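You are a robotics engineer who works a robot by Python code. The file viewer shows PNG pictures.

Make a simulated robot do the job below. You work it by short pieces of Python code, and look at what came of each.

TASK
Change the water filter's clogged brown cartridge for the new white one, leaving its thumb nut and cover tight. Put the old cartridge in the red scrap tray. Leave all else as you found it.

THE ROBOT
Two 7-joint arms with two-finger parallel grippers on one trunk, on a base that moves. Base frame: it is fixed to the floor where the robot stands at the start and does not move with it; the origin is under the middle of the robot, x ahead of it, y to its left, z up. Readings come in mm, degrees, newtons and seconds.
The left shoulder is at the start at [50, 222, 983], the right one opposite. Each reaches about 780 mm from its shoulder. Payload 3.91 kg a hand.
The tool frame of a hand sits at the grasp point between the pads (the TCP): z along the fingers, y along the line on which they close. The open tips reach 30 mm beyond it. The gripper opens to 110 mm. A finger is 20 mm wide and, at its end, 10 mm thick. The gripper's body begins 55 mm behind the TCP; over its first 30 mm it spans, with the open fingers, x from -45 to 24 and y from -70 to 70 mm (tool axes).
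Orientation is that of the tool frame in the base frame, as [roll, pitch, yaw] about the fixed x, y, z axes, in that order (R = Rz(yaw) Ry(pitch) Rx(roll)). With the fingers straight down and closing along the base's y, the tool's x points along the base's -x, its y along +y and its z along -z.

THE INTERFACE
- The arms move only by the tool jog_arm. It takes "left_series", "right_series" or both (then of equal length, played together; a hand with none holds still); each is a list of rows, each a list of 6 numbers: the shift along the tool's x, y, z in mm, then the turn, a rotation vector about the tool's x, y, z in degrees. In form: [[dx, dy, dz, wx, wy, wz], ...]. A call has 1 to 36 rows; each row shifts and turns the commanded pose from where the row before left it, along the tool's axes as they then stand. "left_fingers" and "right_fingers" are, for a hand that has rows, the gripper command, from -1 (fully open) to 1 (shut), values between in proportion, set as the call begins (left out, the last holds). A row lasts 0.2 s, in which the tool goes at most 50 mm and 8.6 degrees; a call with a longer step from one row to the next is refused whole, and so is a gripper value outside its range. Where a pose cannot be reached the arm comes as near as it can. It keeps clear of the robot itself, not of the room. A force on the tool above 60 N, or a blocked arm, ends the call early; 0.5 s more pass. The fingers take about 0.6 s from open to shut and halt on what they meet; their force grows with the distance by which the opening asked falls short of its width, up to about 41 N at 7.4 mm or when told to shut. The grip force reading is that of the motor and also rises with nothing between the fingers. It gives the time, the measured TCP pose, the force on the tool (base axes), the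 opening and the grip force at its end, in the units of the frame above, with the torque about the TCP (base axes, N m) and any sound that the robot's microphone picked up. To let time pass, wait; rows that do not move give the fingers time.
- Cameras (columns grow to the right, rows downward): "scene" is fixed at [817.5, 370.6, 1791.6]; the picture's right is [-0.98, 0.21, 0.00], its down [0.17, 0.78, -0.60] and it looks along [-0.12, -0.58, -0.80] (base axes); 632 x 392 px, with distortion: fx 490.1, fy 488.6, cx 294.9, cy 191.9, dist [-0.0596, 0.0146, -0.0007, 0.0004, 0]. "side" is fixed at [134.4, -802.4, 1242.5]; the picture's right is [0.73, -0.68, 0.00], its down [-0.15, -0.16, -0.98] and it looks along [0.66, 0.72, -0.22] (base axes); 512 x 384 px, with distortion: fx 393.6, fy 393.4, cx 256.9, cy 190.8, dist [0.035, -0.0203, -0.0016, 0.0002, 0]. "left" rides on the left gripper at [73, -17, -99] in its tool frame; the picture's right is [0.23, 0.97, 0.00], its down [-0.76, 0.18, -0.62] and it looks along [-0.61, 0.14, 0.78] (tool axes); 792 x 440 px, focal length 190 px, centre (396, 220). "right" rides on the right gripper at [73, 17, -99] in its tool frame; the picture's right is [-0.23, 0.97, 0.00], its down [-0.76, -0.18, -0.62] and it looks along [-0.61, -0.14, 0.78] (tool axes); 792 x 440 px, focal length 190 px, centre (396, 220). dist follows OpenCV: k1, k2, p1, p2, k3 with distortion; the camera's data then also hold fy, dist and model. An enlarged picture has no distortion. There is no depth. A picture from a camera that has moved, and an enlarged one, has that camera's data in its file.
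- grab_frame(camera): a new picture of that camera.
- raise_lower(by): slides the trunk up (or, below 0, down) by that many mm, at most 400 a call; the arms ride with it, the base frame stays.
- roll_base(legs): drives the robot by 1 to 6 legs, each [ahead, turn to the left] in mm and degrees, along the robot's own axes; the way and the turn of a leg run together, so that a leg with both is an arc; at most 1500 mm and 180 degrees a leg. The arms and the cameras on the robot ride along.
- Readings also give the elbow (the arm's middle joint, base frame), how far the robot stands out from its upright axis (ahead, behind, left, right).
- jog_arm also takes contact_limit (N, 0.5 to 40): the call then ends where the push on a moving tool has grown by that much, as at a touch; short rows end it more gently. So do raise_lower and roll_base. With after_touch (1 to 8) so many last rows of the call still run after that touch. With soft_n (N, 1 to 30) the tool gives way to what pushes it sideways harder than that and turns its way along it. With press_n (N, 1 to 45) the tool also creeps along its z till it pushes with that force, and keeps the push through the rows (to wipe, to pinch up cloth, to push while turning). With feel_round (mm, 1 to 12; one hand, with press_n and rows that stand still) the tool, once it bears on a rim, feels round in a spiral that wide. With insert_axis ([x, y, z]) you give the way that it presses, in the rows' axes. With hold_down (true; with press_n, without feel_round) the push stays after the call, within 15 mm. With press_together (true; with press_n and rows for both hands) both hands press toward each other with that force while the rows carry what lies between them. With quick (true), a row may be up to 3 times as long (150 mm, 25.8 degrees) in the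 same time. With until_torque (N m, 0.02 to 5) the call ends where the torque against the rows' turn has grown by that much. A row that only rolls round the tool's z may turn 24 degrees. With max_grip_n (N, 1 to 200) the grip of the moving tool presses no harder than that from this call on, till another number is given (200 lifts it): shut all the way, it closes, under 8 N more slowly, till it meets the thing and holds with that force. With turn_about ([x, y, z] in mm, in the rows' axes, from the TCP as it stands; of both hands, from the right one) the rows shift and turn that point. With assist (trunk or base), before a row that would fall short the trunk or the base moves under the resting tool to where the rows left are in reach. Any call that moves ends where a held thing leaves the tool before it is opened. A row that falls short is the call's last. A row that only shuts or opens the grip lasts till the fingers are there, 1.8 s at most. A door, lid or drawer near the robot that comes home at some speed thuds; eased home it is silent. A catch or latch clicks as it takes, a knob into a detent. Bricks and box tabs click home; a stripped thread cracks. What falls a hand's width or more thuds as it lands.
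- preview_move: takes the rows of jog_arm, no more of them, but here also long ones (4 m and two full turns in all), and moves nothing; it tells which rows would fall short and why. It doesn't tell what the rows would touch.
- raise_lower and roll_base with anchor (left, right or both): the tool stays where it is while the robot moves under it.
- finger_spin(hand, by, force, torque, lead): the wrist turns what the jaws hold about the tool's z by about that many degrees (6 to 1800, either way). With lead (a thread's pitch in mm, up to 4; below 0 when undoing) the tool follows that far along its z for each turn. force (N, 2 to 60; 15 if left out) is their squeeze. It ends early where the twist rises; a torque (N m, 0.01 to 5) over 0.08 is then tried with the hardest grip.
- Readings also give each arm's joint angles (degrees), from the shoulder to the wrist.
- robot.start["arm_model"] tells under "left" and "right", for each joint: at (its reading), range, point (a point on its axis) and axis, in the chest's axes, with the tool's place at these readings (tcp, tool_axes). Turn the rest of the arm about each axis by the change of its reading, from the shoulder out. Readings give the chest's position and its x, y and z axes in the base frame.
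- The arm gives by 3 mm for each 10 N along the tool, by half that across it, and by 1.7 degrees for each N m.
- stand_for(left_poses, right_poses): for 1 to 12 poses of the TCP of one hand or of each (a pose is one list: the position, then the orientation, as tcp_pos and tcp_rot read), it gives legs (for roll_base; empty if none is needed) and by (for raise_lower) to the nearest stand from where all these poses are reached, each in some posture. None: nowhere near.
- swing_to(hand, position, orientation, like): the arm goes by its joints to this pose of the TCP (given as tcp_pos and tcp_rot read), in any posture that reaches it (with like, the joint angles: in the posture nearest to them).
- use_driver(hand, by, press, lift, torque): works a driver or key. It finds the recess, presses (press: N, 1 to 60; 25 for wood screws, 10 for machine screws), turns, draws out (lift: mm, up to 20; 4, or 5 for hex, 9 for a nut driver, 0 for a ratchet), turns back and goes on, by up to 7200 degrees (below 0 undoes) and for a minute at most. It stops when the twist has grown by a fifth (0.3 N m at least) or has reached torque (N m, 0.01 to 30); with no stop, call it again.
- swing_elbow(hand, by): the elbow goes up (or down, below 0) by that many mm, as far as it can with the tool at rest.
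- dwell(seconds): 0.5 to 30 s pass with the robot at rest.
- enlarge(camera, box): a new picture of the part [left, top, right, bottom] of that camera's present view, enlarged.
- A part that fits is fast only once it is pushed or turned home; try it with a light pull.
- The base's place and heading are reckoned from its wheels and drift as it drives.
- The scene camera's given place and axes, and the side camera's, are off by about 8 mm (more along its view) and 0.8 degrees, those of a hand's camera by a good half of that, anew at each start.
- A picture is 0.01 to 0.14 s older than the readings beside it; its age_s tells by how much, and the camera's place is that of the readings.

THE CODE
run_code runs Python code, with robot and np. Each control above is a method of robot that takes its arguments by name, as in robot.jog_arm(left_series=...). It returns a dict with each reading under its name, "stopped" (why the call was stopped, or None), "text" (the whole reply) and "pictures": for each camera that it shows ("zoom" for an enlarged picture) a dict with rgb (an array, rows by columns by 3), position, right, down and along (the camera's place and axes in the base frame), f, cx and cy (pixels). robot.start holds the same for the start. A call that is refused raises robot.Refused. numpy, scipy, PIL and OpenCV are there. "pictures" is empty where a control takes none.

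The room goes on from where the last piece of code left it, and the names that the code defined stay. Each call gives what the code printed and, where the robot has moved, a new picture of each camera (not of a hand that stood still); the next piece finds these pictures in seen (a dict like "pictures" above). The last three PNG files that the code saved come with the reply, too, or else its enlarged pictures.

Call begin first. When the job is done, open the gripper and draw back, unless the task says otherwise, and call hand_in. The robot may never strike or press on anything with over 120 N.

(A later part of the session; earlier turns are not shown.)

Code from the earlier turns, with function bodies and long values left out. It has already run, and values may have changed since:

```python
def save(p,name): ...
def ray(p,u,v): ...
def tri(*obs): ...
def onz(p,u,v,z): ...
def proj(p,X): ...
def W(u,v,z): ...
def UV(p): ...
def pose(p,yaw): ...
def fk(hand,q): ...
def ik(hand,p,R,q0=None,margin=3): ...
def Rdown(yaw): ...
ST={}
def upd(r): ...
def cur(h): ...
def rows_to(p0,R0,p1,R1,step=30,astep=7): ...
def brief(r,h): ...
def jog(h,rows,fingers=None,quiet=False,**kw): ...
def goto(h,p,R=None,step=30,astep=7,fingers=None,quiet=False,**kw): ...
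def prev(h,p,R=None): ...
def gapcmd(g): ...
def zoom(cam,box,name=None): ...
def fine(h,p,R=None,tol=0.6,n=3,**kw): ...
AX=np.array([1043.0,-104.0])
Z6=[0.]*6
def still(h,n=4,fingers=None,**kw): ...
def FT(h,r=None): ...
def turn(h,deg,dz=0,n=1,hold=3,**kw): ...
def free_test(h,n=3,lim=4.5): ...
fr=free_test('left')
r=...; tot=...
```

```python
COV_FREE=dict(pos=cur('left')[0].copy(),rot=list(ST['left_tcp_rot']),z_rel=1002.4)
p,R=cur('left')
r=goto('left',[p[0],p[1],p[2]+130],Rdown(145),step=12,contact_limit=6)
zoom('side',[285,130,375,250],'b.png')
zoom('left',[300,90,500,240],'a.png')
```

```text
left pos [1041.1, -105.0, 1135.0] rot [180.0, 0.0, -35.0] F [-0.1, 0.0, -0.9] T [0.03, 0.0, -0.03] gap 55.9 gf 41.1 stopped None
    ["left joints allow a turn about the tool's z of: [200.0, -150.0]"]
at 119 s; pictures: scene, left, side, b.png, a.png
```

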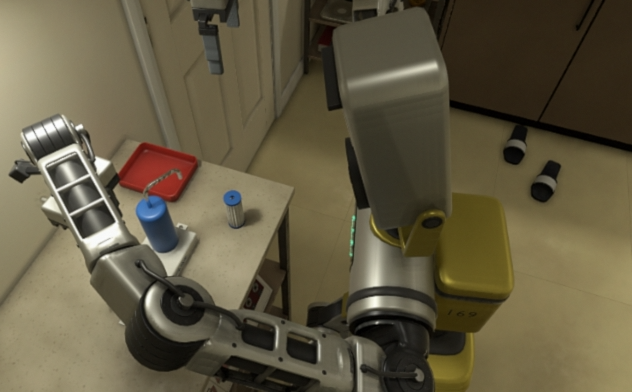

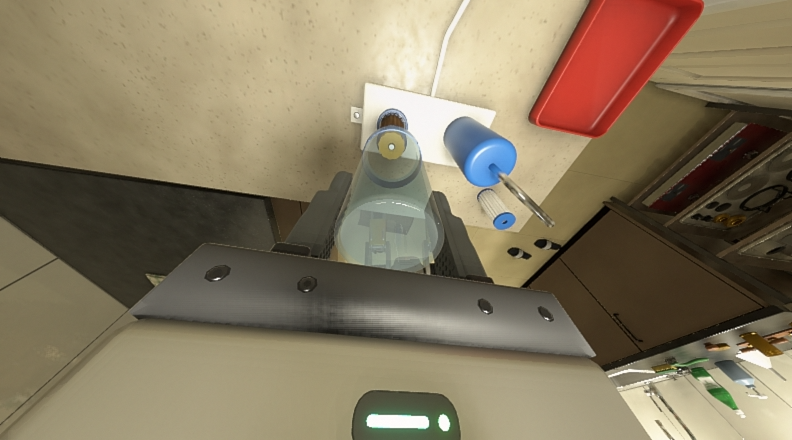

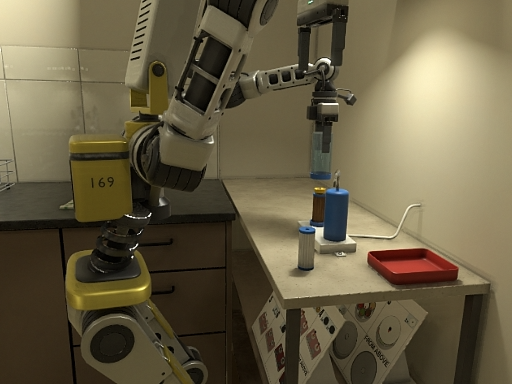

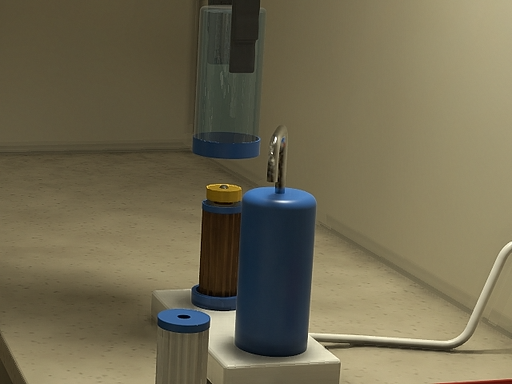

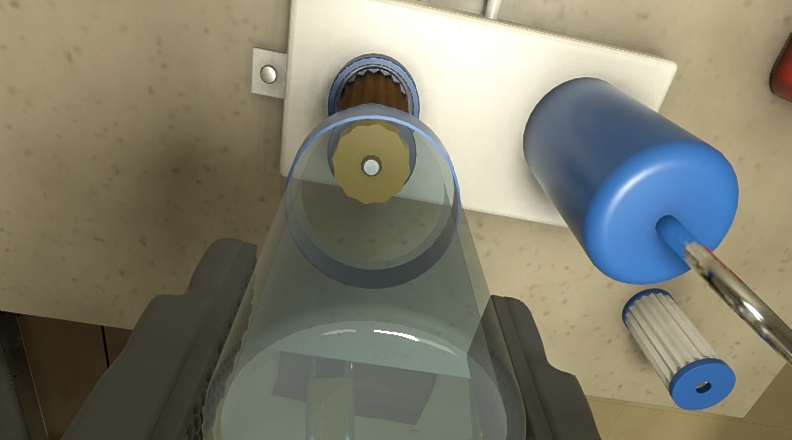

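```python
CS=np.array([1041.,81.])
r=goto('left',[CS[0],CS[1],1130],Rdown(145),step=25)
r=goto('left',[CS[0],CS[1],985],Rdown(145),step=20)
r=fine('left',np.array([CS[0],CS[1],985]),Rdown(145),n=1)
r=jog('left',[[0,0,2,0,0,0]]*20,contact_limit=3)
r=still('left',4); print(r['left_mean force'])
zoom('side',[255,150,345,250],'b.png')
```

```text
left pos [1042.3, 82.2, 1129.7] rot [180.0, 0.0, -35.0] F [0.1, -0.4, -0.7] T [-0.02, 0.02, 0.03] gap 55.8 gf 41.1 stopped None
    ["left joints allow a turn about the tool's z of: [200.0, -150.0]"]
left pos [1040.6, 82.1, 988.5] rot [180.0, 0.0, -35.0] F [0.4, -0.4, -1.4] T [0.03, -0.01, 0.0] gap 55.8 gf 41.1 stopped None
    ["left joints allow a turn about the tool's z of: [210.0, -140.0]"]
left pos [1043.2, 79.3, 984.3] rot [180.0, 0.0, -35.0] F [-0.1, 0.0, -0.3] T [0.05, 0.0, 0.01] gap 55.8 gf 40.7 stopped None
    ["left joints allow a turn about the tool's z of: [210.0, -140.0]"]
left pos [1040.8, 77.1, 966.0] rot [180.0, 0.0, -35.0] F [0.6, 0.3, -0.1] T [0.02, -0.05, 0.03] gap 55.8 gf 41.2 stopped stopped in row 11 (left hand): the force on the tool changed by as much as was asked; the commanded pose now lies on the row's line, as far along as the tool got
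    ["left joints allow a turn about the tool's z of: [210.0, -140.0]", "stopped in row 11 (left hand): the force on the tool changed by as much as was asked; the commanded pose now lies on the row's line, as far along as the tool got"]
left pos [1040.8, 77.1, 966.0] rot [180.0, 0.0, -35.0] F [0.7, -0.1, 1.2] T [-0.01, -0.02, -0.02] gap 55.8 gf 41.2 stopped None
    ["left joints allow a turn about the tool's z of: [210.0, -140.0]"]
[-0.25, 0.06, 0.34]
at 127 s; pictures: scene, left, side, b.png
```

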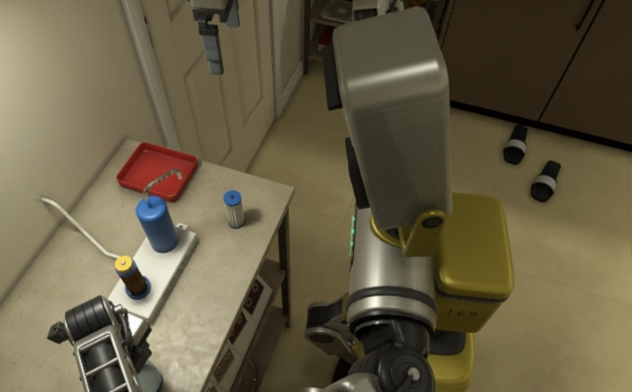

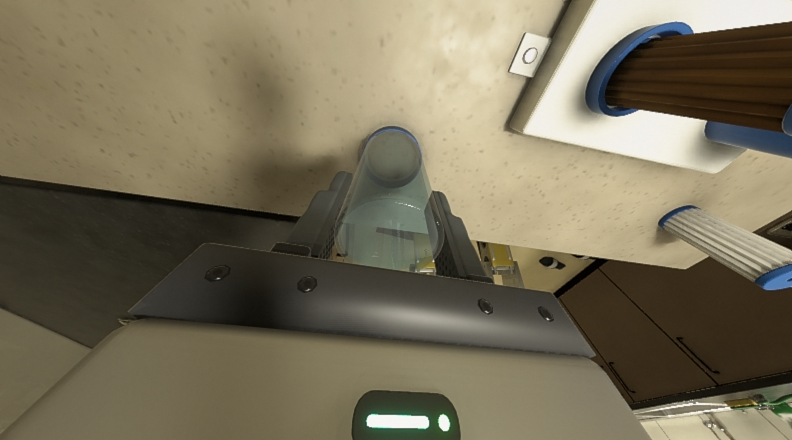

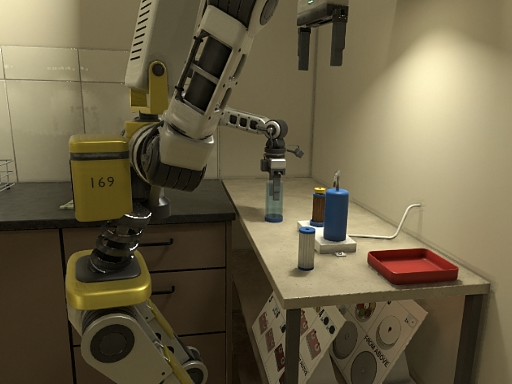

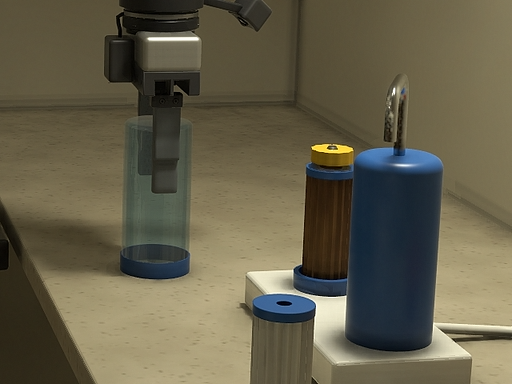

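```python
COV_SET=dict(pos=cur('left')[0].copy(),R=cur('left')[1].copy())
COVV=zoom('left',[300,90,500,290])
r=still('left',4,fingers=gapcmd(84))
p,R=cur('left')
r=goto('left',[p[0],p[1],1075],R,step=20)
COV_ABOVE=(zoom('left',[320,100,480,220],'a.png'),cur('left'))
r=jog('left',[[0,0,0,0,0,18]]*10+[Z6])
r=goto('left',[AX[0],AX[1],1075],Rdown(-35),step=25,fingers=gapcmd(56))
r=goto('left',[AX[0],AX[1],1040],Rdown(-35),step=15)
r=still('left',3)
N0=(zoom('left',[330,130,450,230],'b.png'),cur('left'))
zoom('side',[295,150,359,230],'c.png')
```

```text
left pos [1040.8, 77.1, 966.0] rot [180.0, 0.0, -35.0] F [1.0, 0.0, -0.3] T [0.0, 0.04, -0.01] gap 84.4 gf 0.0 stopped None
    ["left joints allow a turn about the tool's z of: [210.0, -140.0]"]
left pos [1039.5, 75.9, 1075.3] rot [180.0, 0.0, -35.0] F [0.5, -0.2, 2.2] T [0.03, 0.0, -0.04] gap 84.4 gf 0.0 stopped None
    ["left joints allow a turn about the tool's z of: [210.0, -150.0]"]
left pos [1041.3, 78.9, 1076.0] rot [-179.7, 0.0, 145.1] F [-0.1, 0.5, -0.3] T [-0.04, -0.02, -0.01] gap 84.4 gf 0.1 stopped None
    ["left joints allow a turn about the tool's z of: [30.0, -330.0]"]
left pos [1043.3, -104.2, 1075.9] rot [-179.9, 0.1, 145.1] F [-0.2, 0.5, 0.2] T [0.0, 0.0, 0.07] gap 56.4 gf 0.0 stopped None
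    ["left joints allow a turn about the tool's z of: [30.0, -330.0]"]
left pos [1043.5, -104.1, 1038.8] rot [-180.0, 0.1, 145.0] F [0.0, 0.4, 0.5] T [0.03, 0.0, 0.0] gap 56.4 gf 0.0 stopped None
    ["left joints allow a turn about the tool's z of: [30.0, -330.0]"]
left pos [1043.8, -104.0, 1038.7] rot [-180.0, 0.1, 145.0] F [-0.1, 0.5, 0.7] T [0.02, 0.05, 0.01] gap 56.4 gf 0.0 stopped None
    ["left joints allow a turn about the tool's z of: [30.0, -330.0]"]
at 136 s; pictures: scene, left, side, a.png, b.png, c.png
```

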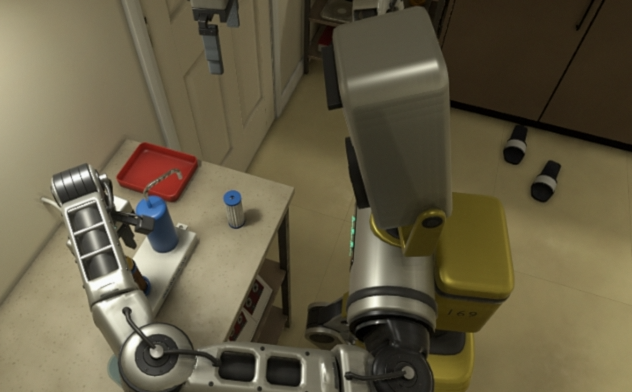

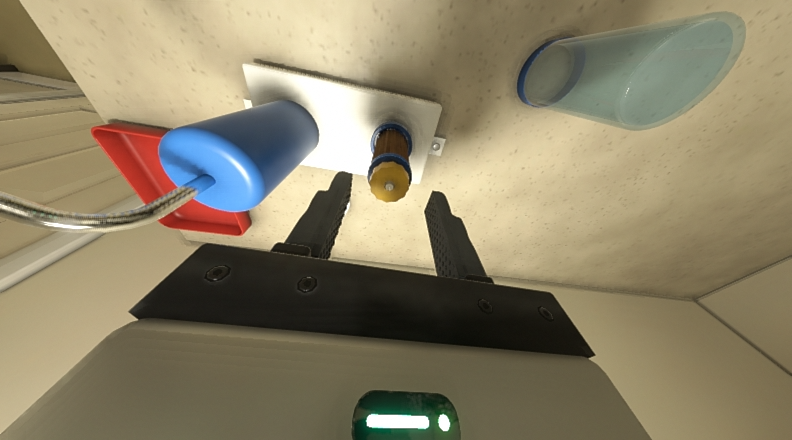

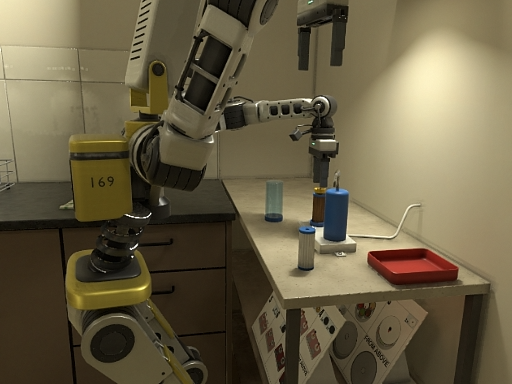

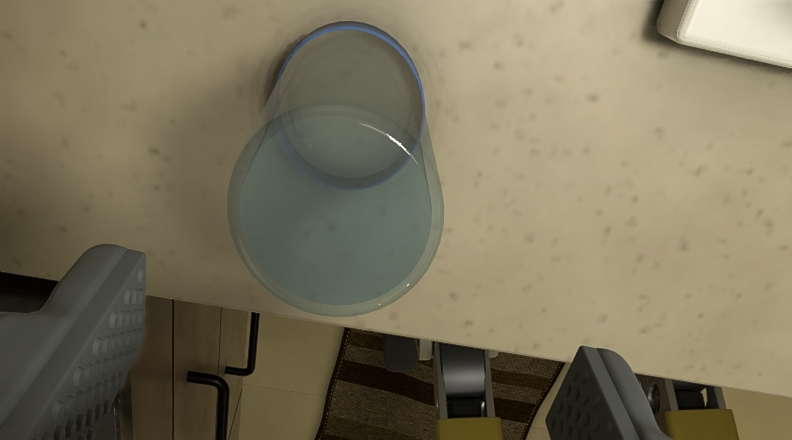

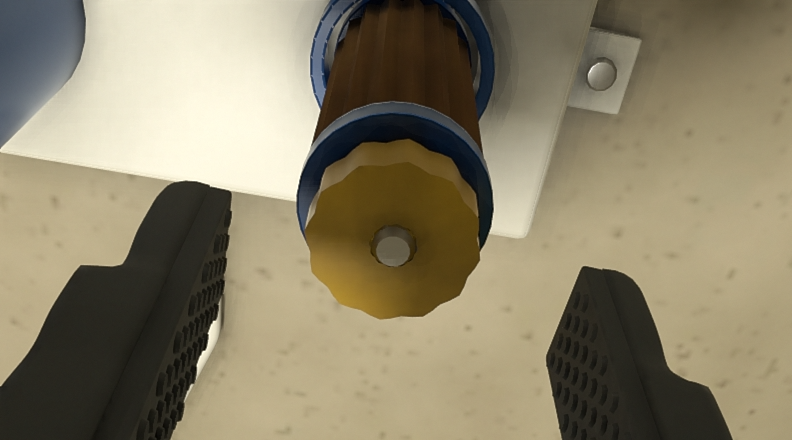

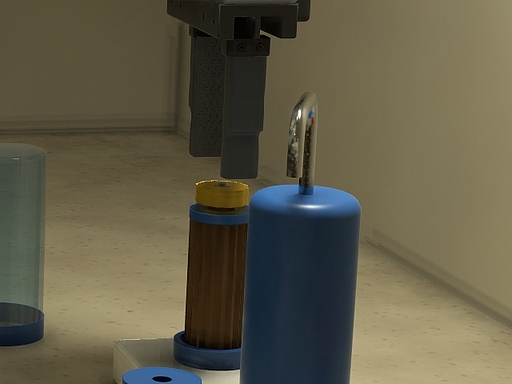

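```python
r=still('left',4,fingers=gapcmd(18))
r=jog('left',[[0,0,1,0,0,0]]*18,contact_limit=2)
r=still('left',4); print(r['left_mean force'])
NUT_TOUCH=cur('left')[0].copy()
zoom('side',[295,150,359,230],'c.png')
zoom('left',[330,130,450,230],'b.png')
```

```text
left pos [1043.7, -104.3, 1038.7] rot [179.4, 0.0, 145.0] F [0.1, -0.6, 0.0] T [0.01, -0.01, 0.05] gap 17.9 gf 0.1 stopped None
    ["left joints allow a turn about the tool's z of: [30.0, -330.0]"]
left pos [1043.1, -105.2, 1027.4] rot [179.4, -0.1, 145.0] F [0.1, 0.4, 0.5] T [0.03, 0.01, -0.02] gap 17.9 gf 0.1 stopped stopped in row 14 (left hand): the force on the tool changed by as much as was asked; the commanded pose now lies on the row's line, as far along as the tool got
    ["left joints allow a turn about the tool's z of: [30.0, -320.0]", "stopped in row 14 (left hand): the force on the tool changed by as much as was asked; the commanded pose now lies on the row's line, as far along as the tool got"]
left pos [1043.1, -105.3, 1027.4] rot [179.4, -0.1, 145.0] F [0.6, -0.2, 0.4] T [0.0, 0.0, -0.02] gap 17.9 gf 0.2 stopped None
    ["left joints allow a turn about the tool's z of: [30.0, -320.0]"]
[0.08, 0.12, 0.08]
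at 142 s; pictures: scene, left, side, c.png, b.png
```

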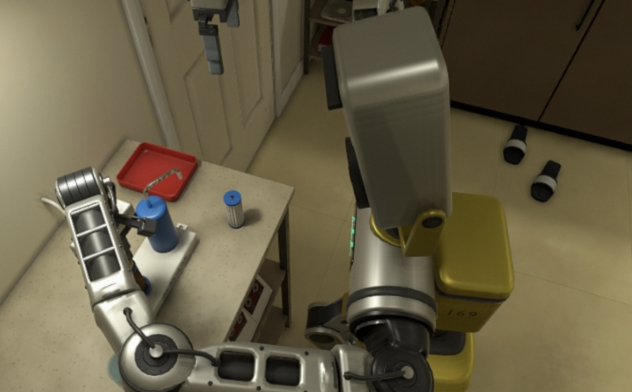

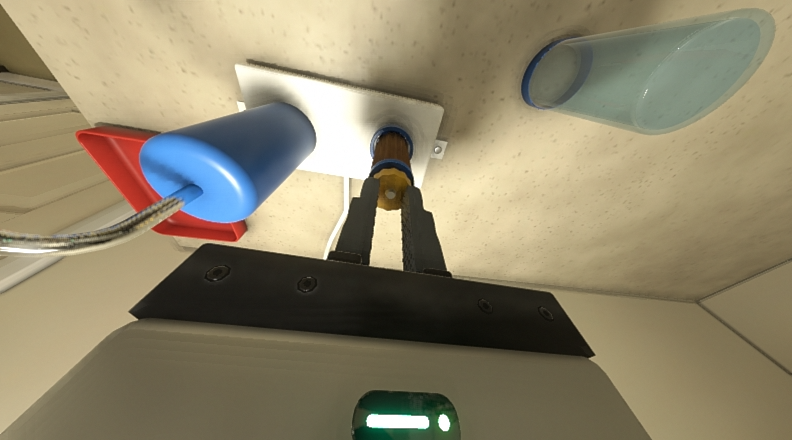

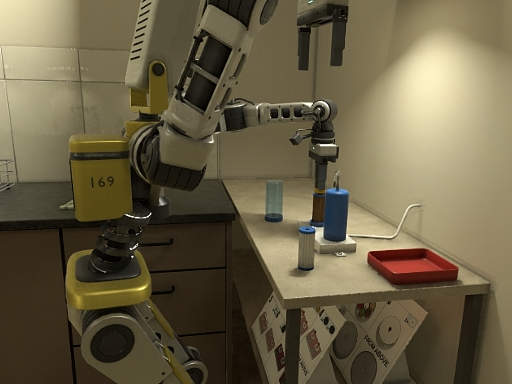

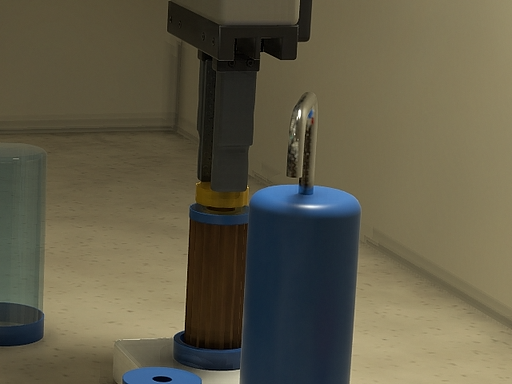

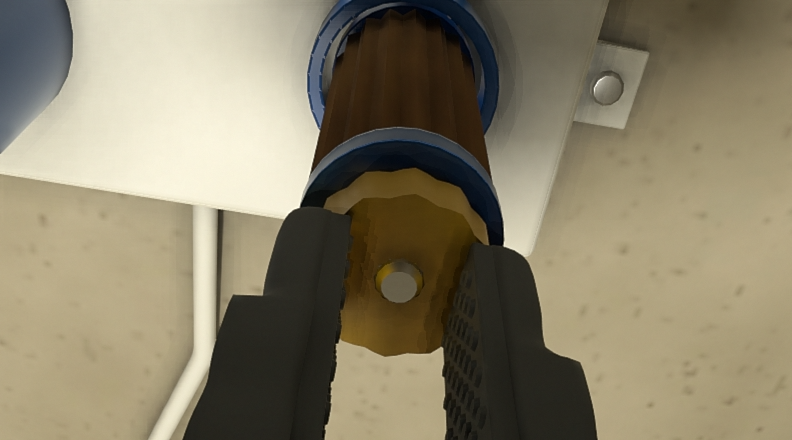

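```python
r=jog('left',[[0,0,-3,0,0,0],Z6])
r=still('left',4,fingers=gapcmd(50))
r=goto('left',[AX[0],AX[1]-0.3,1016.4],Rdown(-35),step=4,contact_limit=4)
r=still('left',3)
zoom('left',[330,130,450,230],'a.png')
r=still('left',8,fingers=1,max_grip_n=20)
r=still('left',4,fingers=1,max_grip_n=200); print(r['left_mean force'])
zoom('side',[295,150,359,230],'c.png')
NG=zoom('left',[330,130,450,230],'b.png')
```

```text
left pos [1043.7, -104.7, 1030.3] rot [179.4, 0.0, 145.0] F [0.7, 0.5, 0.1] T [0.03, 0.04, 0.02] gap 17.9 gf 0.0 stopped None
    ["left joints allow a turn about the tool's z of: [30.0, -320.0]"]
left pos [1043.6, -104.7, 1030.3] rot [179.4, 0.0, 145.0] F [-0.7, 0.4, -0.4] T [-0.02, 0.02, 0.01] gap 50.0 gf 0.0 stopped None
    ["left joints allow a turn about the tool's z of: [30.0, -320.0]"]
left pos [1042.6, -103.9, 1017.6] rot [-179.8, -0.2, 145.2] F [-0.2, -0.5, 0.0] T [-0.01, 0.0, -0.03] gap 50.0 gf 0.1 stopped None
    ["left joints allow a turn about the tool's z of: [30.0, -320.0]"]
left pos [1042.4, -104.1, 1017.5] rot [-179.8, -0.2, 145.0] F [-0.3, 0.1, 1.1] T [-0.01, -0.01, -0.02] gap 50.0 gf 0.1 stopped None
    ["left joints allow a turn about the tool's z of: [30.0, -320.0]"]
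left pos [1042.7, -103.5, 1017.5] rot [-179.7, 0.1, 145.0] F [3.3, -1.2, -1.0] T [0.09, -0.1, 0.0] gap 30.8 gf 18.5 stopped None
    ["left joints allow a turn about the tool's z of: [30.0, -320.0]"]
left pos [1042.7, -103.5, 1017.5] rot [-179.7, 0.1, 145.0] F [2.9, 2.2, 1.1] T [-0.01, 0.0, -0.04] gap 30.7 gf 39.8 stopped None
    ["left joints allow a turn about the tool's z of: [30.0, -320.0]"]
[2.5, 0.49, -0.38]
at 149 s; pictures: scene, left, side, a.png, c.png, b.png
```

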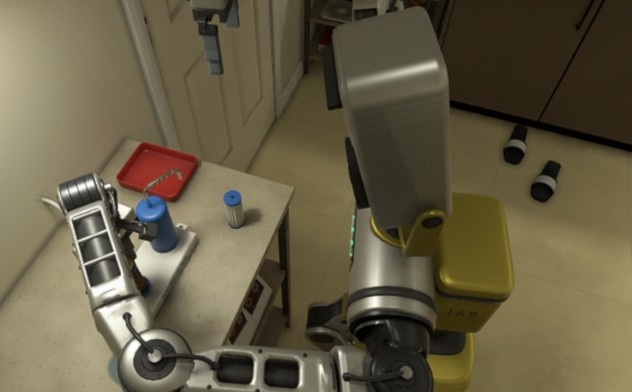

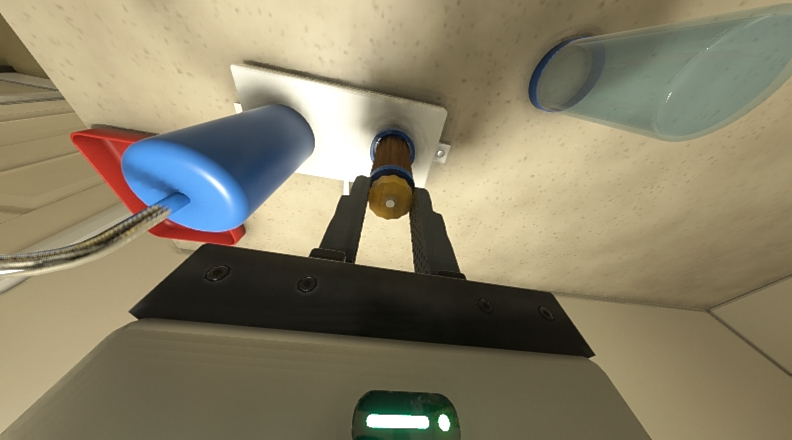

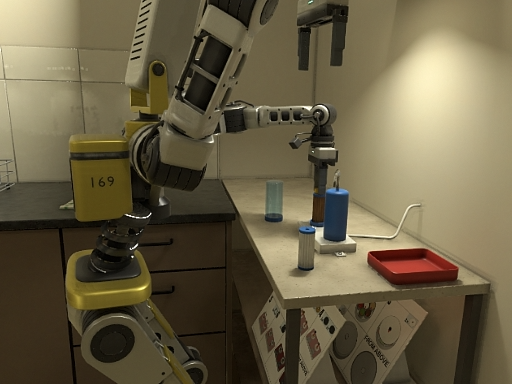

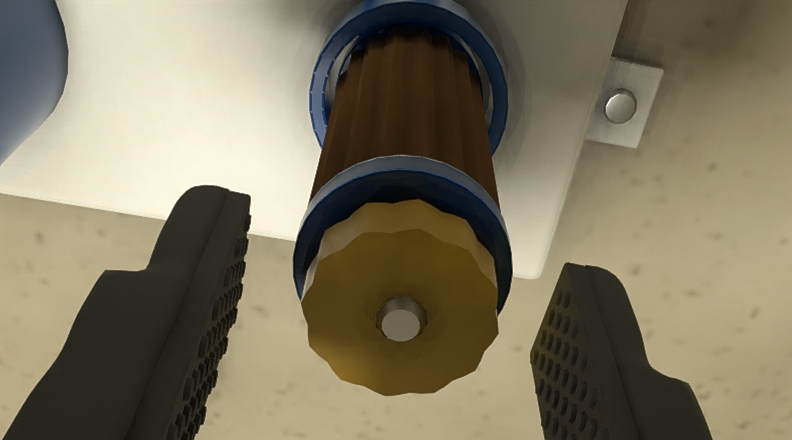

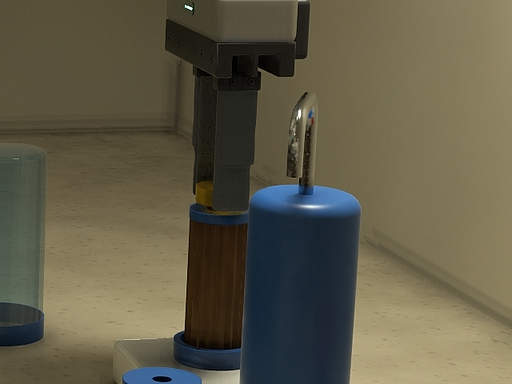

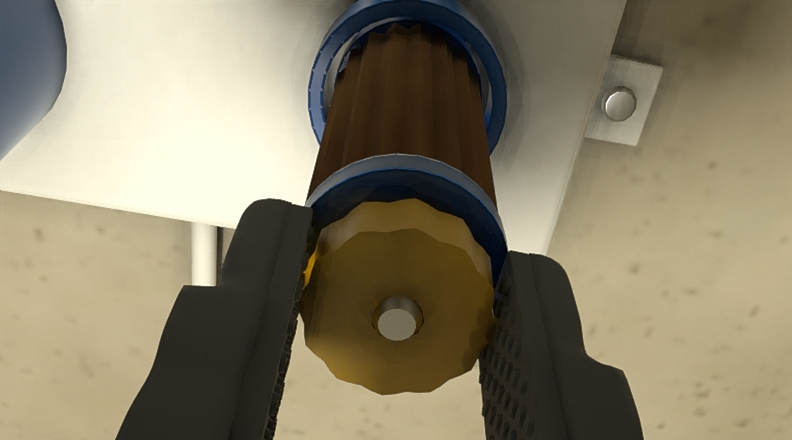

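```python
ntot=0
for d in (1.5,1.5,2,3,4,6,12,30):
    r=turn('left',-d,n=2 if d>20 else 1); ntot+=d; print('    ',ntot,r['left_mean force'])
    if abs(FT('left')[1][2])>1.5: break
zoom('left',[330,130,450,230],'b.png')
```

```text
yaw [-179.7, 0.1, 146.0] pos [1042.6, -103.6, 1017.5] Ft [ 1.1  2.9 -0. ] Tt [0.03 0.02 0.07] gap 30.7  
     1.5 [0.44, 2.52, 0.23]
yaw [-179.7, 0.1, 147.6] pos [1042.6, -103.6, 1017.5] Ft [-0.2  3.6 -0.2] Tt [0.01 0.01 0.09] gap 30.7  
     3.0 [2.95, 1.54, 0.5]
yaw [-179.7, 0.0, 149.5] pos [1042.6, -103.6, 1017.5] Ft [0.4 1.4 0.5] Tt [0.   0.   0.06] gap 30.7  
     5.0 [0.58, 2.92, 0.17]
yaw [-179.7, 0.0, 152.8] pos [1042.6, -103.6, 1017.5] Ft [-2.7  1.1  0.4] Tt [-0.08 -0.24  0.11] gap 30.7  
     8.0 [2.51, -0.24, 0.08]
yaw [-179.7, 0.1, 156.9] pos [1042.5, -103.7, 1017.5] Ft [-2.   2.7 -0. ] Tt [0.04 0.   0.08] gap 30.7  
     12.0 [3.49, 1.26, 0.57]
yaw [-179.7, 0.0, 162.9] pos [1042.6, -103.8, 1017.5] Ft [-3.2  2.8 -0.6] Tt [-0.01  0.    0.03] gap 30.7  
     18.0 [2.67, 1.43, 0.52]
yaw [-179.6, 0.0, 174.9] pos [1042.5, -104.0, 1017.5] Ft [-3.2  1.9 -1.3] Tt [-0.01 -0.01  0.06] gap 30.7  
     30.0 [3.41, 0.94, 1.09]
yaw [-179.6, -0.3, -155.1] pos [1042.6, -104.4, 1017.6] Ft [-0.1 -0.7  0.6] Tt [-0.    0.01 -0.03] gap 30.7  
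     60.0 [0.62, -0.67, 0.03]
at 156 s; pictures: scene, left, side, b.png
```

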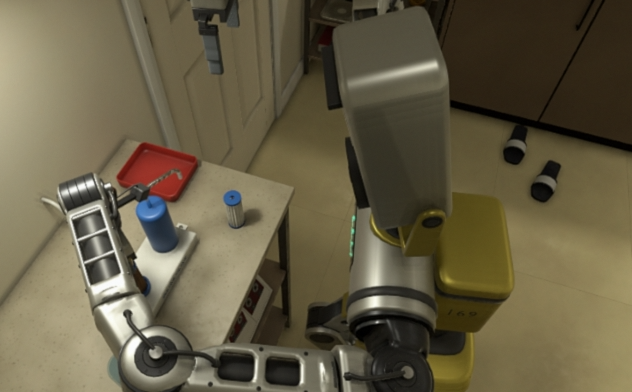

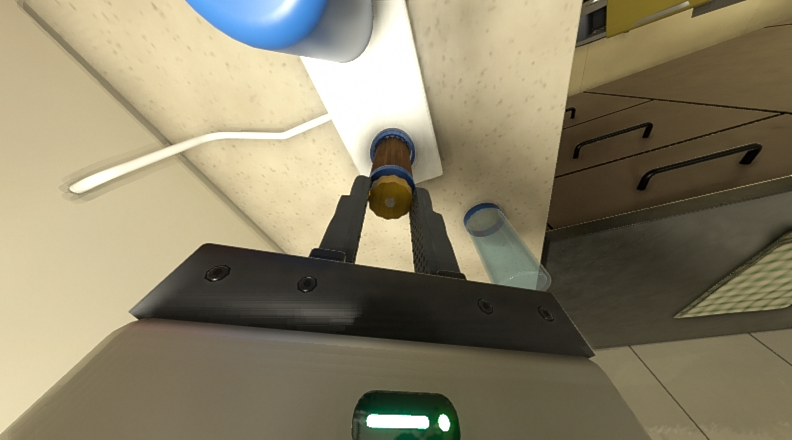

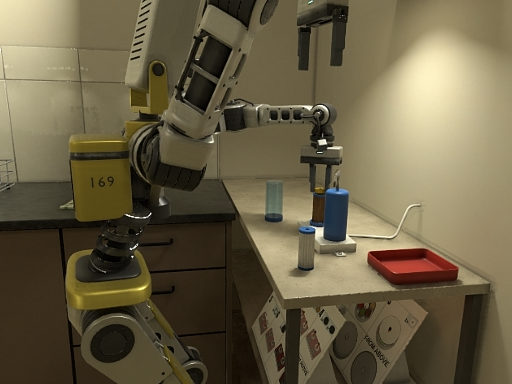

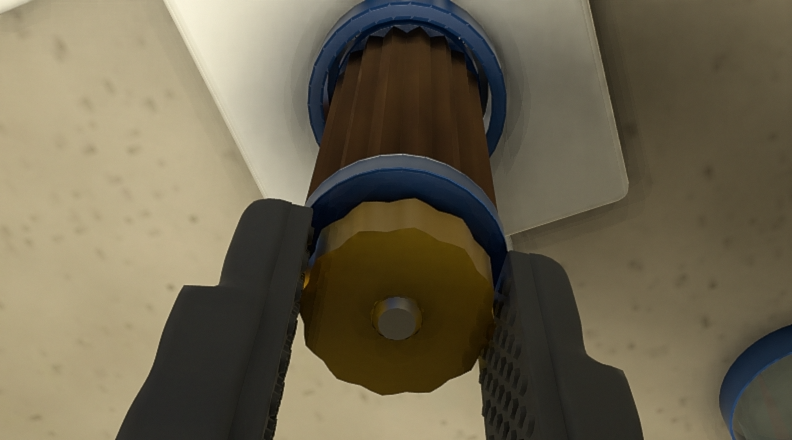

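```python
def mf(r,h): return np.array(r[h+'_mean force'])
def unscrew_stroke(h,deg,step=30,want=4.0):
    global ntot
    done=0; fz=mf(ST,h)[2]; zprev=cur(h)[0][2]
    while done<deg-1e-6:
        dz=-np.clip(0.1+0.25*(want+fz),-0.5,1.0)
        r=jog(h,[[0,0,dz/2,0,0,-step/2]]*2+[Z6]*3,quiet=True); done+=step; ntot+=step
        f=mf(r,h); fzp=fz; fz=f[2]
        print(ntot,'pos',r[h+'_tcp_pos'],'yaw',r[h+'_tcp_rot'][2],'F',f,'Tz',FT(h)[1][2],'gap',r[h+'_finger_gap'],r['stopped'] or '')
        if r['stopped'] or np.abs(f).max()>15: return 'stop'
        if fzp<-2 and fz>-0.8 and np.abs(f[:2]).max()<0.8: return 'free?'
    return 'more'
res=unscrew_stroke('left',240); print(res)
zoom('left',[330,130,450,230],'b.png')
```

```text
90.0 pos [1042.4, -104.3, 1017.0] yaw -125.0 F [-0.77 -1.98 -0.06] Tz -0.02 gap 30.7 
120.0 pos [1042.7, -104.4, 1017.1] yaw -95.3 F [ 0.52 -4.38 -3.93] Tz 0.02 gap 30.7 
150.0 pos [1043.7, -104.4, 1016.9] yaw -64.9 F [ 1.04 -4.12 -3.72] Tz 0.01 gap 30.7 
180.0 pos [1043.9, -104.2, 1017.0] yaw -35.2 F [ 1.14 -4.27 -1.51] Tz 0.0 gap 30.7 
210.0 pos [1043.3, -105.9, 1017.6] yaw -5.3 F [ 1.65 -3.7  -3.47] Tz 0.05 gap 30.7 
240.0 pos [1043.3, -105.4, 1017.7] yaw 24.7 F [ 4.3  -4.44 -3.26] Tz 0.04 gap 30.7 
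270.0 pos [1044.2, -104.2, 1017.4] yaw 54.7 F [ 2.41 -2.9  -2.88] Tz 0.02 gap 30.7 
300.0 pos [1043.8, -104.0, 1017.5] yaw 84.8 F [-0.81 -0.23 -4.79] Tz -0.01 gap 30.7 
more
at 165 s; pictures: scene, left, side, b.png
```

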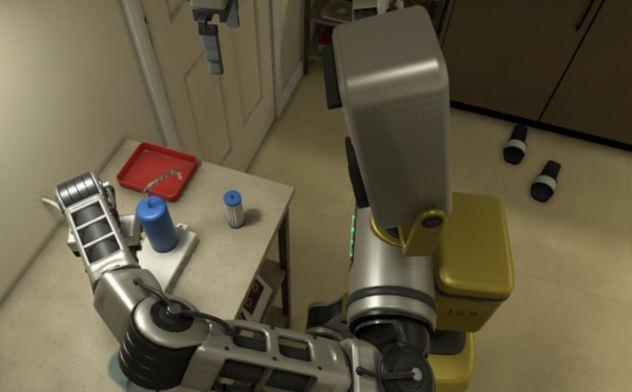

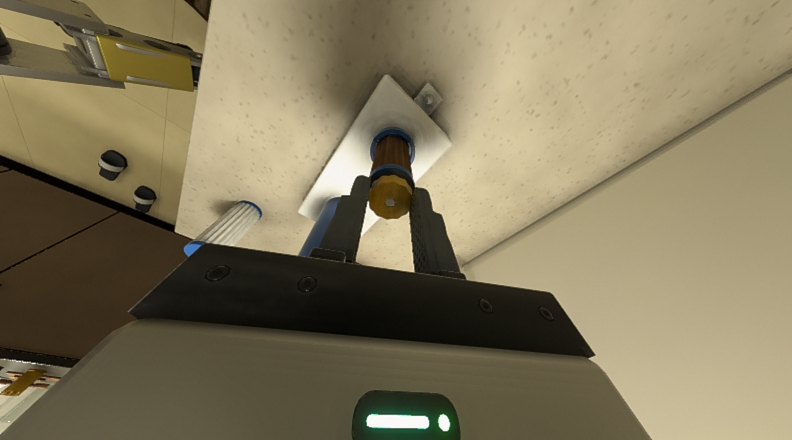

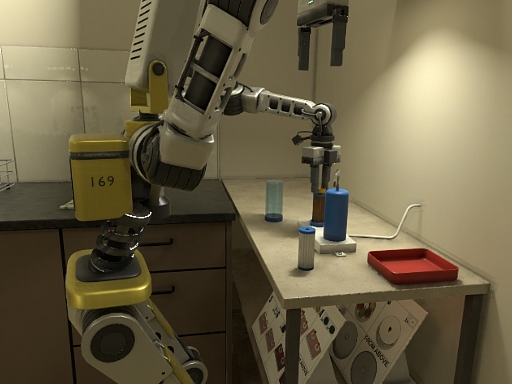

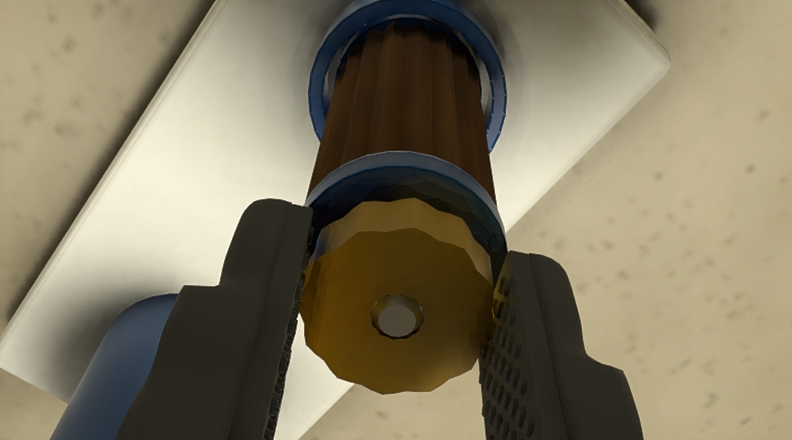

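```python
def rewind(h,deg,gap,dz=0):
    fz=mf(ST,h)[2]
    jog(h,[[0,0,float(np.clip(-fz*0.35,-2,3)),0,0,0],Z6],quiet=True)
    jog(h,[Z6]*3,gapcmd(gap),quiet=True)
    n=int(np.ceil(abs(deg)/22))
    jog(h,[[0,0,dz/n,0,0,deg/n]]*n+[Z6]*2,quiet=True)
    r=jog(h,[Z6]*7,1,quiet=True)
    print('regrip',r[h+'_tcp_pos'],r[h+'_tcp_rot'],mf(r,h),r[h+'_finger_gap'])
    return r
for s in range(2):
    if mf(ST,'left')[2]>-2: print('no pull - check'); break
    rewind('left',300,46)
    res=unscrew_stroke('left',300); print(res)
    if res!='more': break
zoom('left',[330,130,450,230],'b.png')
zoom('side',[295,150,359,230],'c.png')
```

```text
regrip [1041.1, -104.4, 1019.4] [-179.6, -0.1, 145.0] [-0.01 -0.03  0.04] 30.2
330.0 pos [1040.8, -105.0, 1019.5] yaw 174.7 F [-0.14 -0.56 -2.3 ] Tz 0.0 gap 30.2 
360.0 pos [1041.2, -104.6, 1018.6] yaw -155.3 F [-1.13 -0.51 -5.38] Tz -0.02 gap 30.2 
390.0 pos [1041.6, -105.1, 1018.8] yaw -124.9 F [ 0.08 -2.39 -3.89] Tz 0.04 gap 30.2 
420.0 pos [1042.6, -105.8, 1018.7] yaw -94.9 F [ 0.44 -5.11 -5.52] Tz 0.04 gap 29.6 
450.0 pos [1042.8, -106.0, 1019.4] yaw -65.1 F [ 2.16 -5.39 -3.95] Tz 0.03 gap 29.6 
480.0 pos [1043.3, -105.6, 1019.4] yaw -35.1 F [ 1.28 -3.93 -3.7 ] Tz 0.01 gap 29.5 
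510.0 pos [1044.8, -105.2, 1017.2] yaw -5.0 F [ 2.76 -3.96 -5.21] Tz 0.0 gap 29.5 
540.0 pos [1044.4, -103.2, 1018.9] yaw 24.8 F [ 2.  -0.8 -2.8] Tz -0.02 gap 29.5 
570.0 pos [1044.0, -102.8, 1019.1] yaw 54.7 F [ 4.09  0.05 -3.89] Tz 0.04 gap 29.5 
600.0 pos [1042.6, -102.0, 1019.8] yaw 85.0 F [ 1.44  2.22 -4.65] Tz 0.01 gap 29.8 
more
regrip [1039.8, -104.3, 1018.9] [-179.3, 0.1, 144.5] [-0.11 -0.09 -0.18] 29.4
630.0 pos [1039.7, -104.7, 1019.0] yaw 174.7 F [-1.25  0.53 -0.07] Tz -0.01 gap 29.3 
660.0 pos [1042.0, -103.7, 1017.2] yaw -155.1 F [ 0.88 -1.48 -3.88] Tz 0.01 gap 29.2 
690.0 pos [1042.3, -103.9, 1017.4] yaw -125.4 F [ 2.1  -3.39 -4.14] Tz 0.0 gap 29.2 
720.0 pos [1042.5, -103.8, 1017.5] yaw -95.0 F [ 2.18 -1.97 -2.61] Tz 0.0 gap 29.1 
750.0 pos [1043.1, -102.6, 1019.9] yaw -65.0 F [ 1.79 -0.71 -4.54] Tz 0.0 gap 28.7 
780.0 pos [1043.3, -102.5, 1020.0] yaw -35.3 F [ 2.25 -0.13 -2.76] Tz -0.02 gap 28.7 
810.0 pos [1043.3, -102.4, 1020.2] yaw -4.8 F [ 4.36 -1.13 -5.67] Tz 0.03 gap 28.7 
840.0 pos [1043.2, -102.2, 1020.3] yaw 24.9 F [ 3.67 -1.03 -3.96] Tz 0.02 gap 28.6 
870.0 pos [1043.1, -102.1, 1020.4] yaw 55.1 F [ 3.47 -1.14 -4.09] Tz 0.0 gap 28.6 
900.0 pos [1043.8, -105.1, 1020.7] yaw 84.9 F [ 1.08  2.11 -4.27] Tz 0.08 gap 28.6 
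more
at 201 s; pictures: scene, side, b.png, c.png
```

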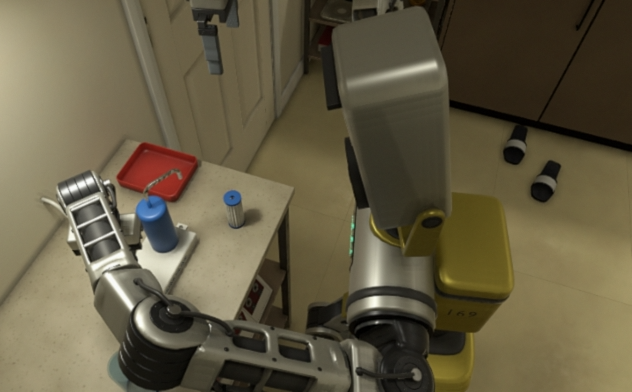

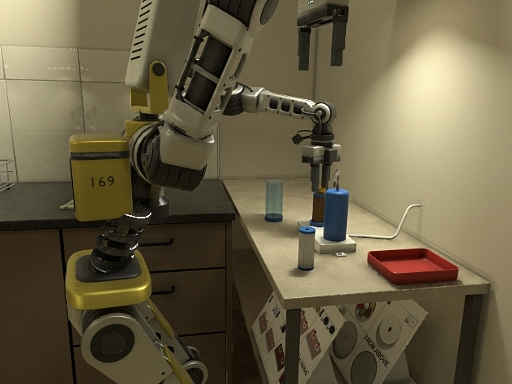

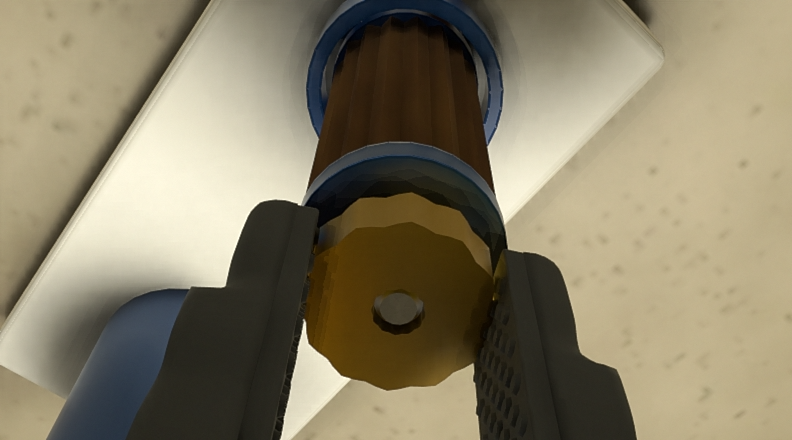

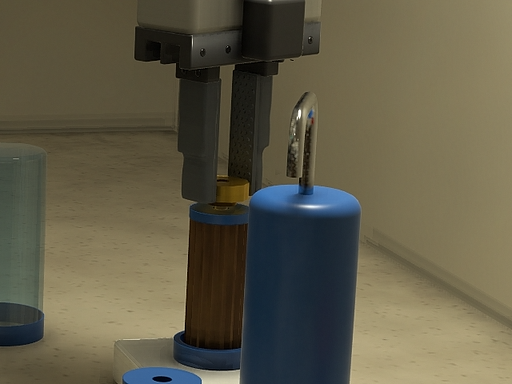

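```python
for s in range(2):
    if mf(ST,'left')[2]>-2: print('no pull - check'); break
    rewind('left',300,46)
    res=unscrew_stroke('left',300); print(res)
    if res!='more': break
zoom('left',[330,130,450,230],'b.png')
zoom('side',[295,150,359,230],'c.png')
```

```text
regrip [1041.7, -103.9, 1020.0] [-179.7, -0.2, 144.5] [-0.27 -0.21  0.04] 30.6
930.0 pos [1041.5, -104.3, 1020.1] yaw 174.7 F [-0.67 -0.41 -1.13] Tz 0.03 gap 30.6 
960.0 pos [1041.9, -104.8, 1020.7] yaw -155.2 F [-0.98  0.21 -4.26] Tz 0.02 gap 30.6 
990.0 pos [1042.2, -105.2, 1020.8] yaw -125.2 F [ 0.21 -0.25 -4.91] Tz 0.01 gap 30.6 
1020.0 pos [1043.1, -105.9, 1021.2] yaw -95.3 F [ 1.23 -1.82 -4.79] Tz 0.02 gap 30.6 
1050.0 pos [1043.6, -105.9, 1021.3] yaw -64.8 F [ 3.21 -1.63 -4.23] Tz 0.0 gap 30.6 
1080.0 pos [1044.1, -105.4, 1020.6] yaw -35.2 F [ 3.85 -2.49 -1.77] Tz 0.05 gap 30.6 
1110.0 pos [1044.4, -105.0, 1020.7] yaw -4.8 F [ 3.65 -2.19 -4.33] Tz 0.02 gap 30.6 
1140.0 pos [1044.7, -103.5, 1020.8] yaw 24.8 F [ 4.49  0.13 -3.63] Tz 0.03 gap 30.4 
1170.0 pos [1044.4, -103.1, 1020.9] yaw 54.7 F [ 2.32 -0.07 -1.72] Tz -0.02 gap 30.4 
1200.0 pos [1043.9, -104.0, 1021.8] yaw 84.7 F [ 1.72  1.88 -1.13] Tz 0.02 gap 30.4 
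more
no pull - check
at 219 s; pictures: scene, side, b.png, c.png
```

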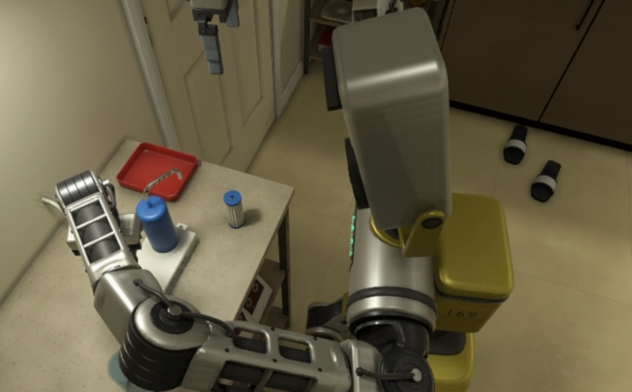

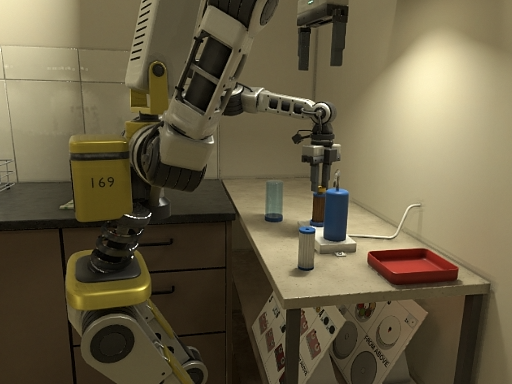

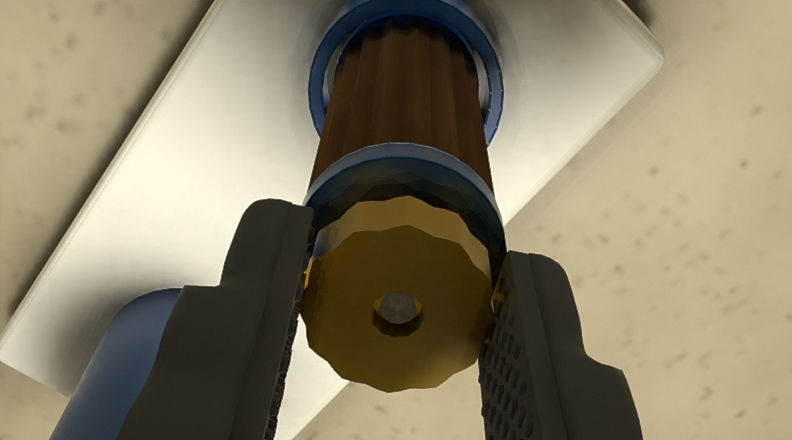

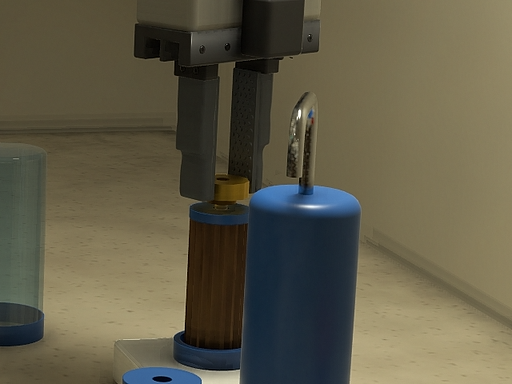

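```python
for s in range(3):
    if mf(ST,'left')[2]>-3:
        if free_test('left',n=4,lim=3.5): print('FREE'); break
    rewind('left',300,46)
    res=unscrew_stroke('left',300); print(res)
    if res!='more': break
zoom('left',[330,130,450,230],'b.png')
zoom('side',[295,150,359,230],'c.png')
```

```text
yaw [-179.9, 0.1, 84.7] pos [1043.9, -104.0, 1021.8] Ft [1.8 1.7 2.7] Tt [-0.09 -0.    0.06] gap 30.4  
   fz -3.35
yaw [-179.9, 0.1, 84.7] pos [1043.9, -104.0, 1021.8] Ft [2.2 1.8 4.9] Tt [-0.06 -0.01  0.02] gap 30.4  
   fz -5.37
regrip [1042.1, -104.2, 1024.2] [-179.6, 0.0, 144.9] [0.22 0.14 0.05] 30.5
1230.0 pos [1042.7, -104.6, 1023.6] yaw 174.7 F [-0.59 -2.26 -2.53] Tz 0.05 gap 30.5 
1260.0 pos [1042.8, -105.0, 1023.7] yaw -155.1 F [-0.64 -3.02 -2.74] Tz 0.08 gap 30.5 
1290.0 pos [1043.3, -105.3, 1024.3] yaw -125.0 F [ 1.31 -5.14 -4.63] Tz 0.05 gap 30.5 
1320.0 pos [1043.6, -105.6, 1024.4] yaw -95.1 F [ 0.43 -4.86 -2.98] Tz 0.07 gap 30.5 
1350.0 pos [1043.3, -105.4, 1024.0] yaw -65.1 F [ 0.77 -3.18 -5.71] Tz -0.02 gap 30.5 
1380.0 pos [1043.6, -105.2, 1024.1] yaw -35.3 F [ 1.78 -0.65 -2.68] Tz -0.04 gap 30.5 
1410.0 pos [1043.7, -106.4, 1023.8] yaw -5.1 F [ 2.77 -2.15 -2.39] Tz 0.01 gap 30.5 
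1440.0 pos [1043.7, -105.9, 1024.0] yaw 24.8 F [ 2.95  0.8  -4.04] Tz 0.05 gap 30.2 
1470.0 pos [1043.2, -104.7, 1025.6] yaw 55.3 F [3.31 1.97 0.04] Tz -0.02 gap 30.2 
1500.0 pos [1042.6, -104.0, 1026.5] yaw 84.8 F [0.24 0.68 0.04] Tz -0.0 gap 30.2 
more
yaw [-179.7, 0.3, 84.7] pos [1043.7, -103.7, 1027.2] Ft [-0.7 -0.2  1.5] Tt [0.03 0.02 0.03] gap 30.2  
   fz 0.16
yaw [-179.8, 0.3, 84.7] pos [1042.8, -103.4, 1028.8] Ft [ 0.5 -0.4  1. ] Tt [-0.02  0.03  0.01] gap 30.2  
   fz -0.06
yaw [-179.8, 0.3, 84.7] pos [1042.7, -103.4, 1028.7] Ft [ 0.7 -0.1  0.6] Tt [ 0.04 -0.02 -0.01] gap 30.2  
   fz 0.16
yaw [-179.9, 0.3, 84.7] pos [1042.4, -103.9, 1030.5] Ft [-0.7  2.  -0.7] Tt [-0.03  0.01 -0.01] gap 30.2  
   fz 0.02
FREE
at 242 s; pictures: scene, left, side, b.png, c.png
```

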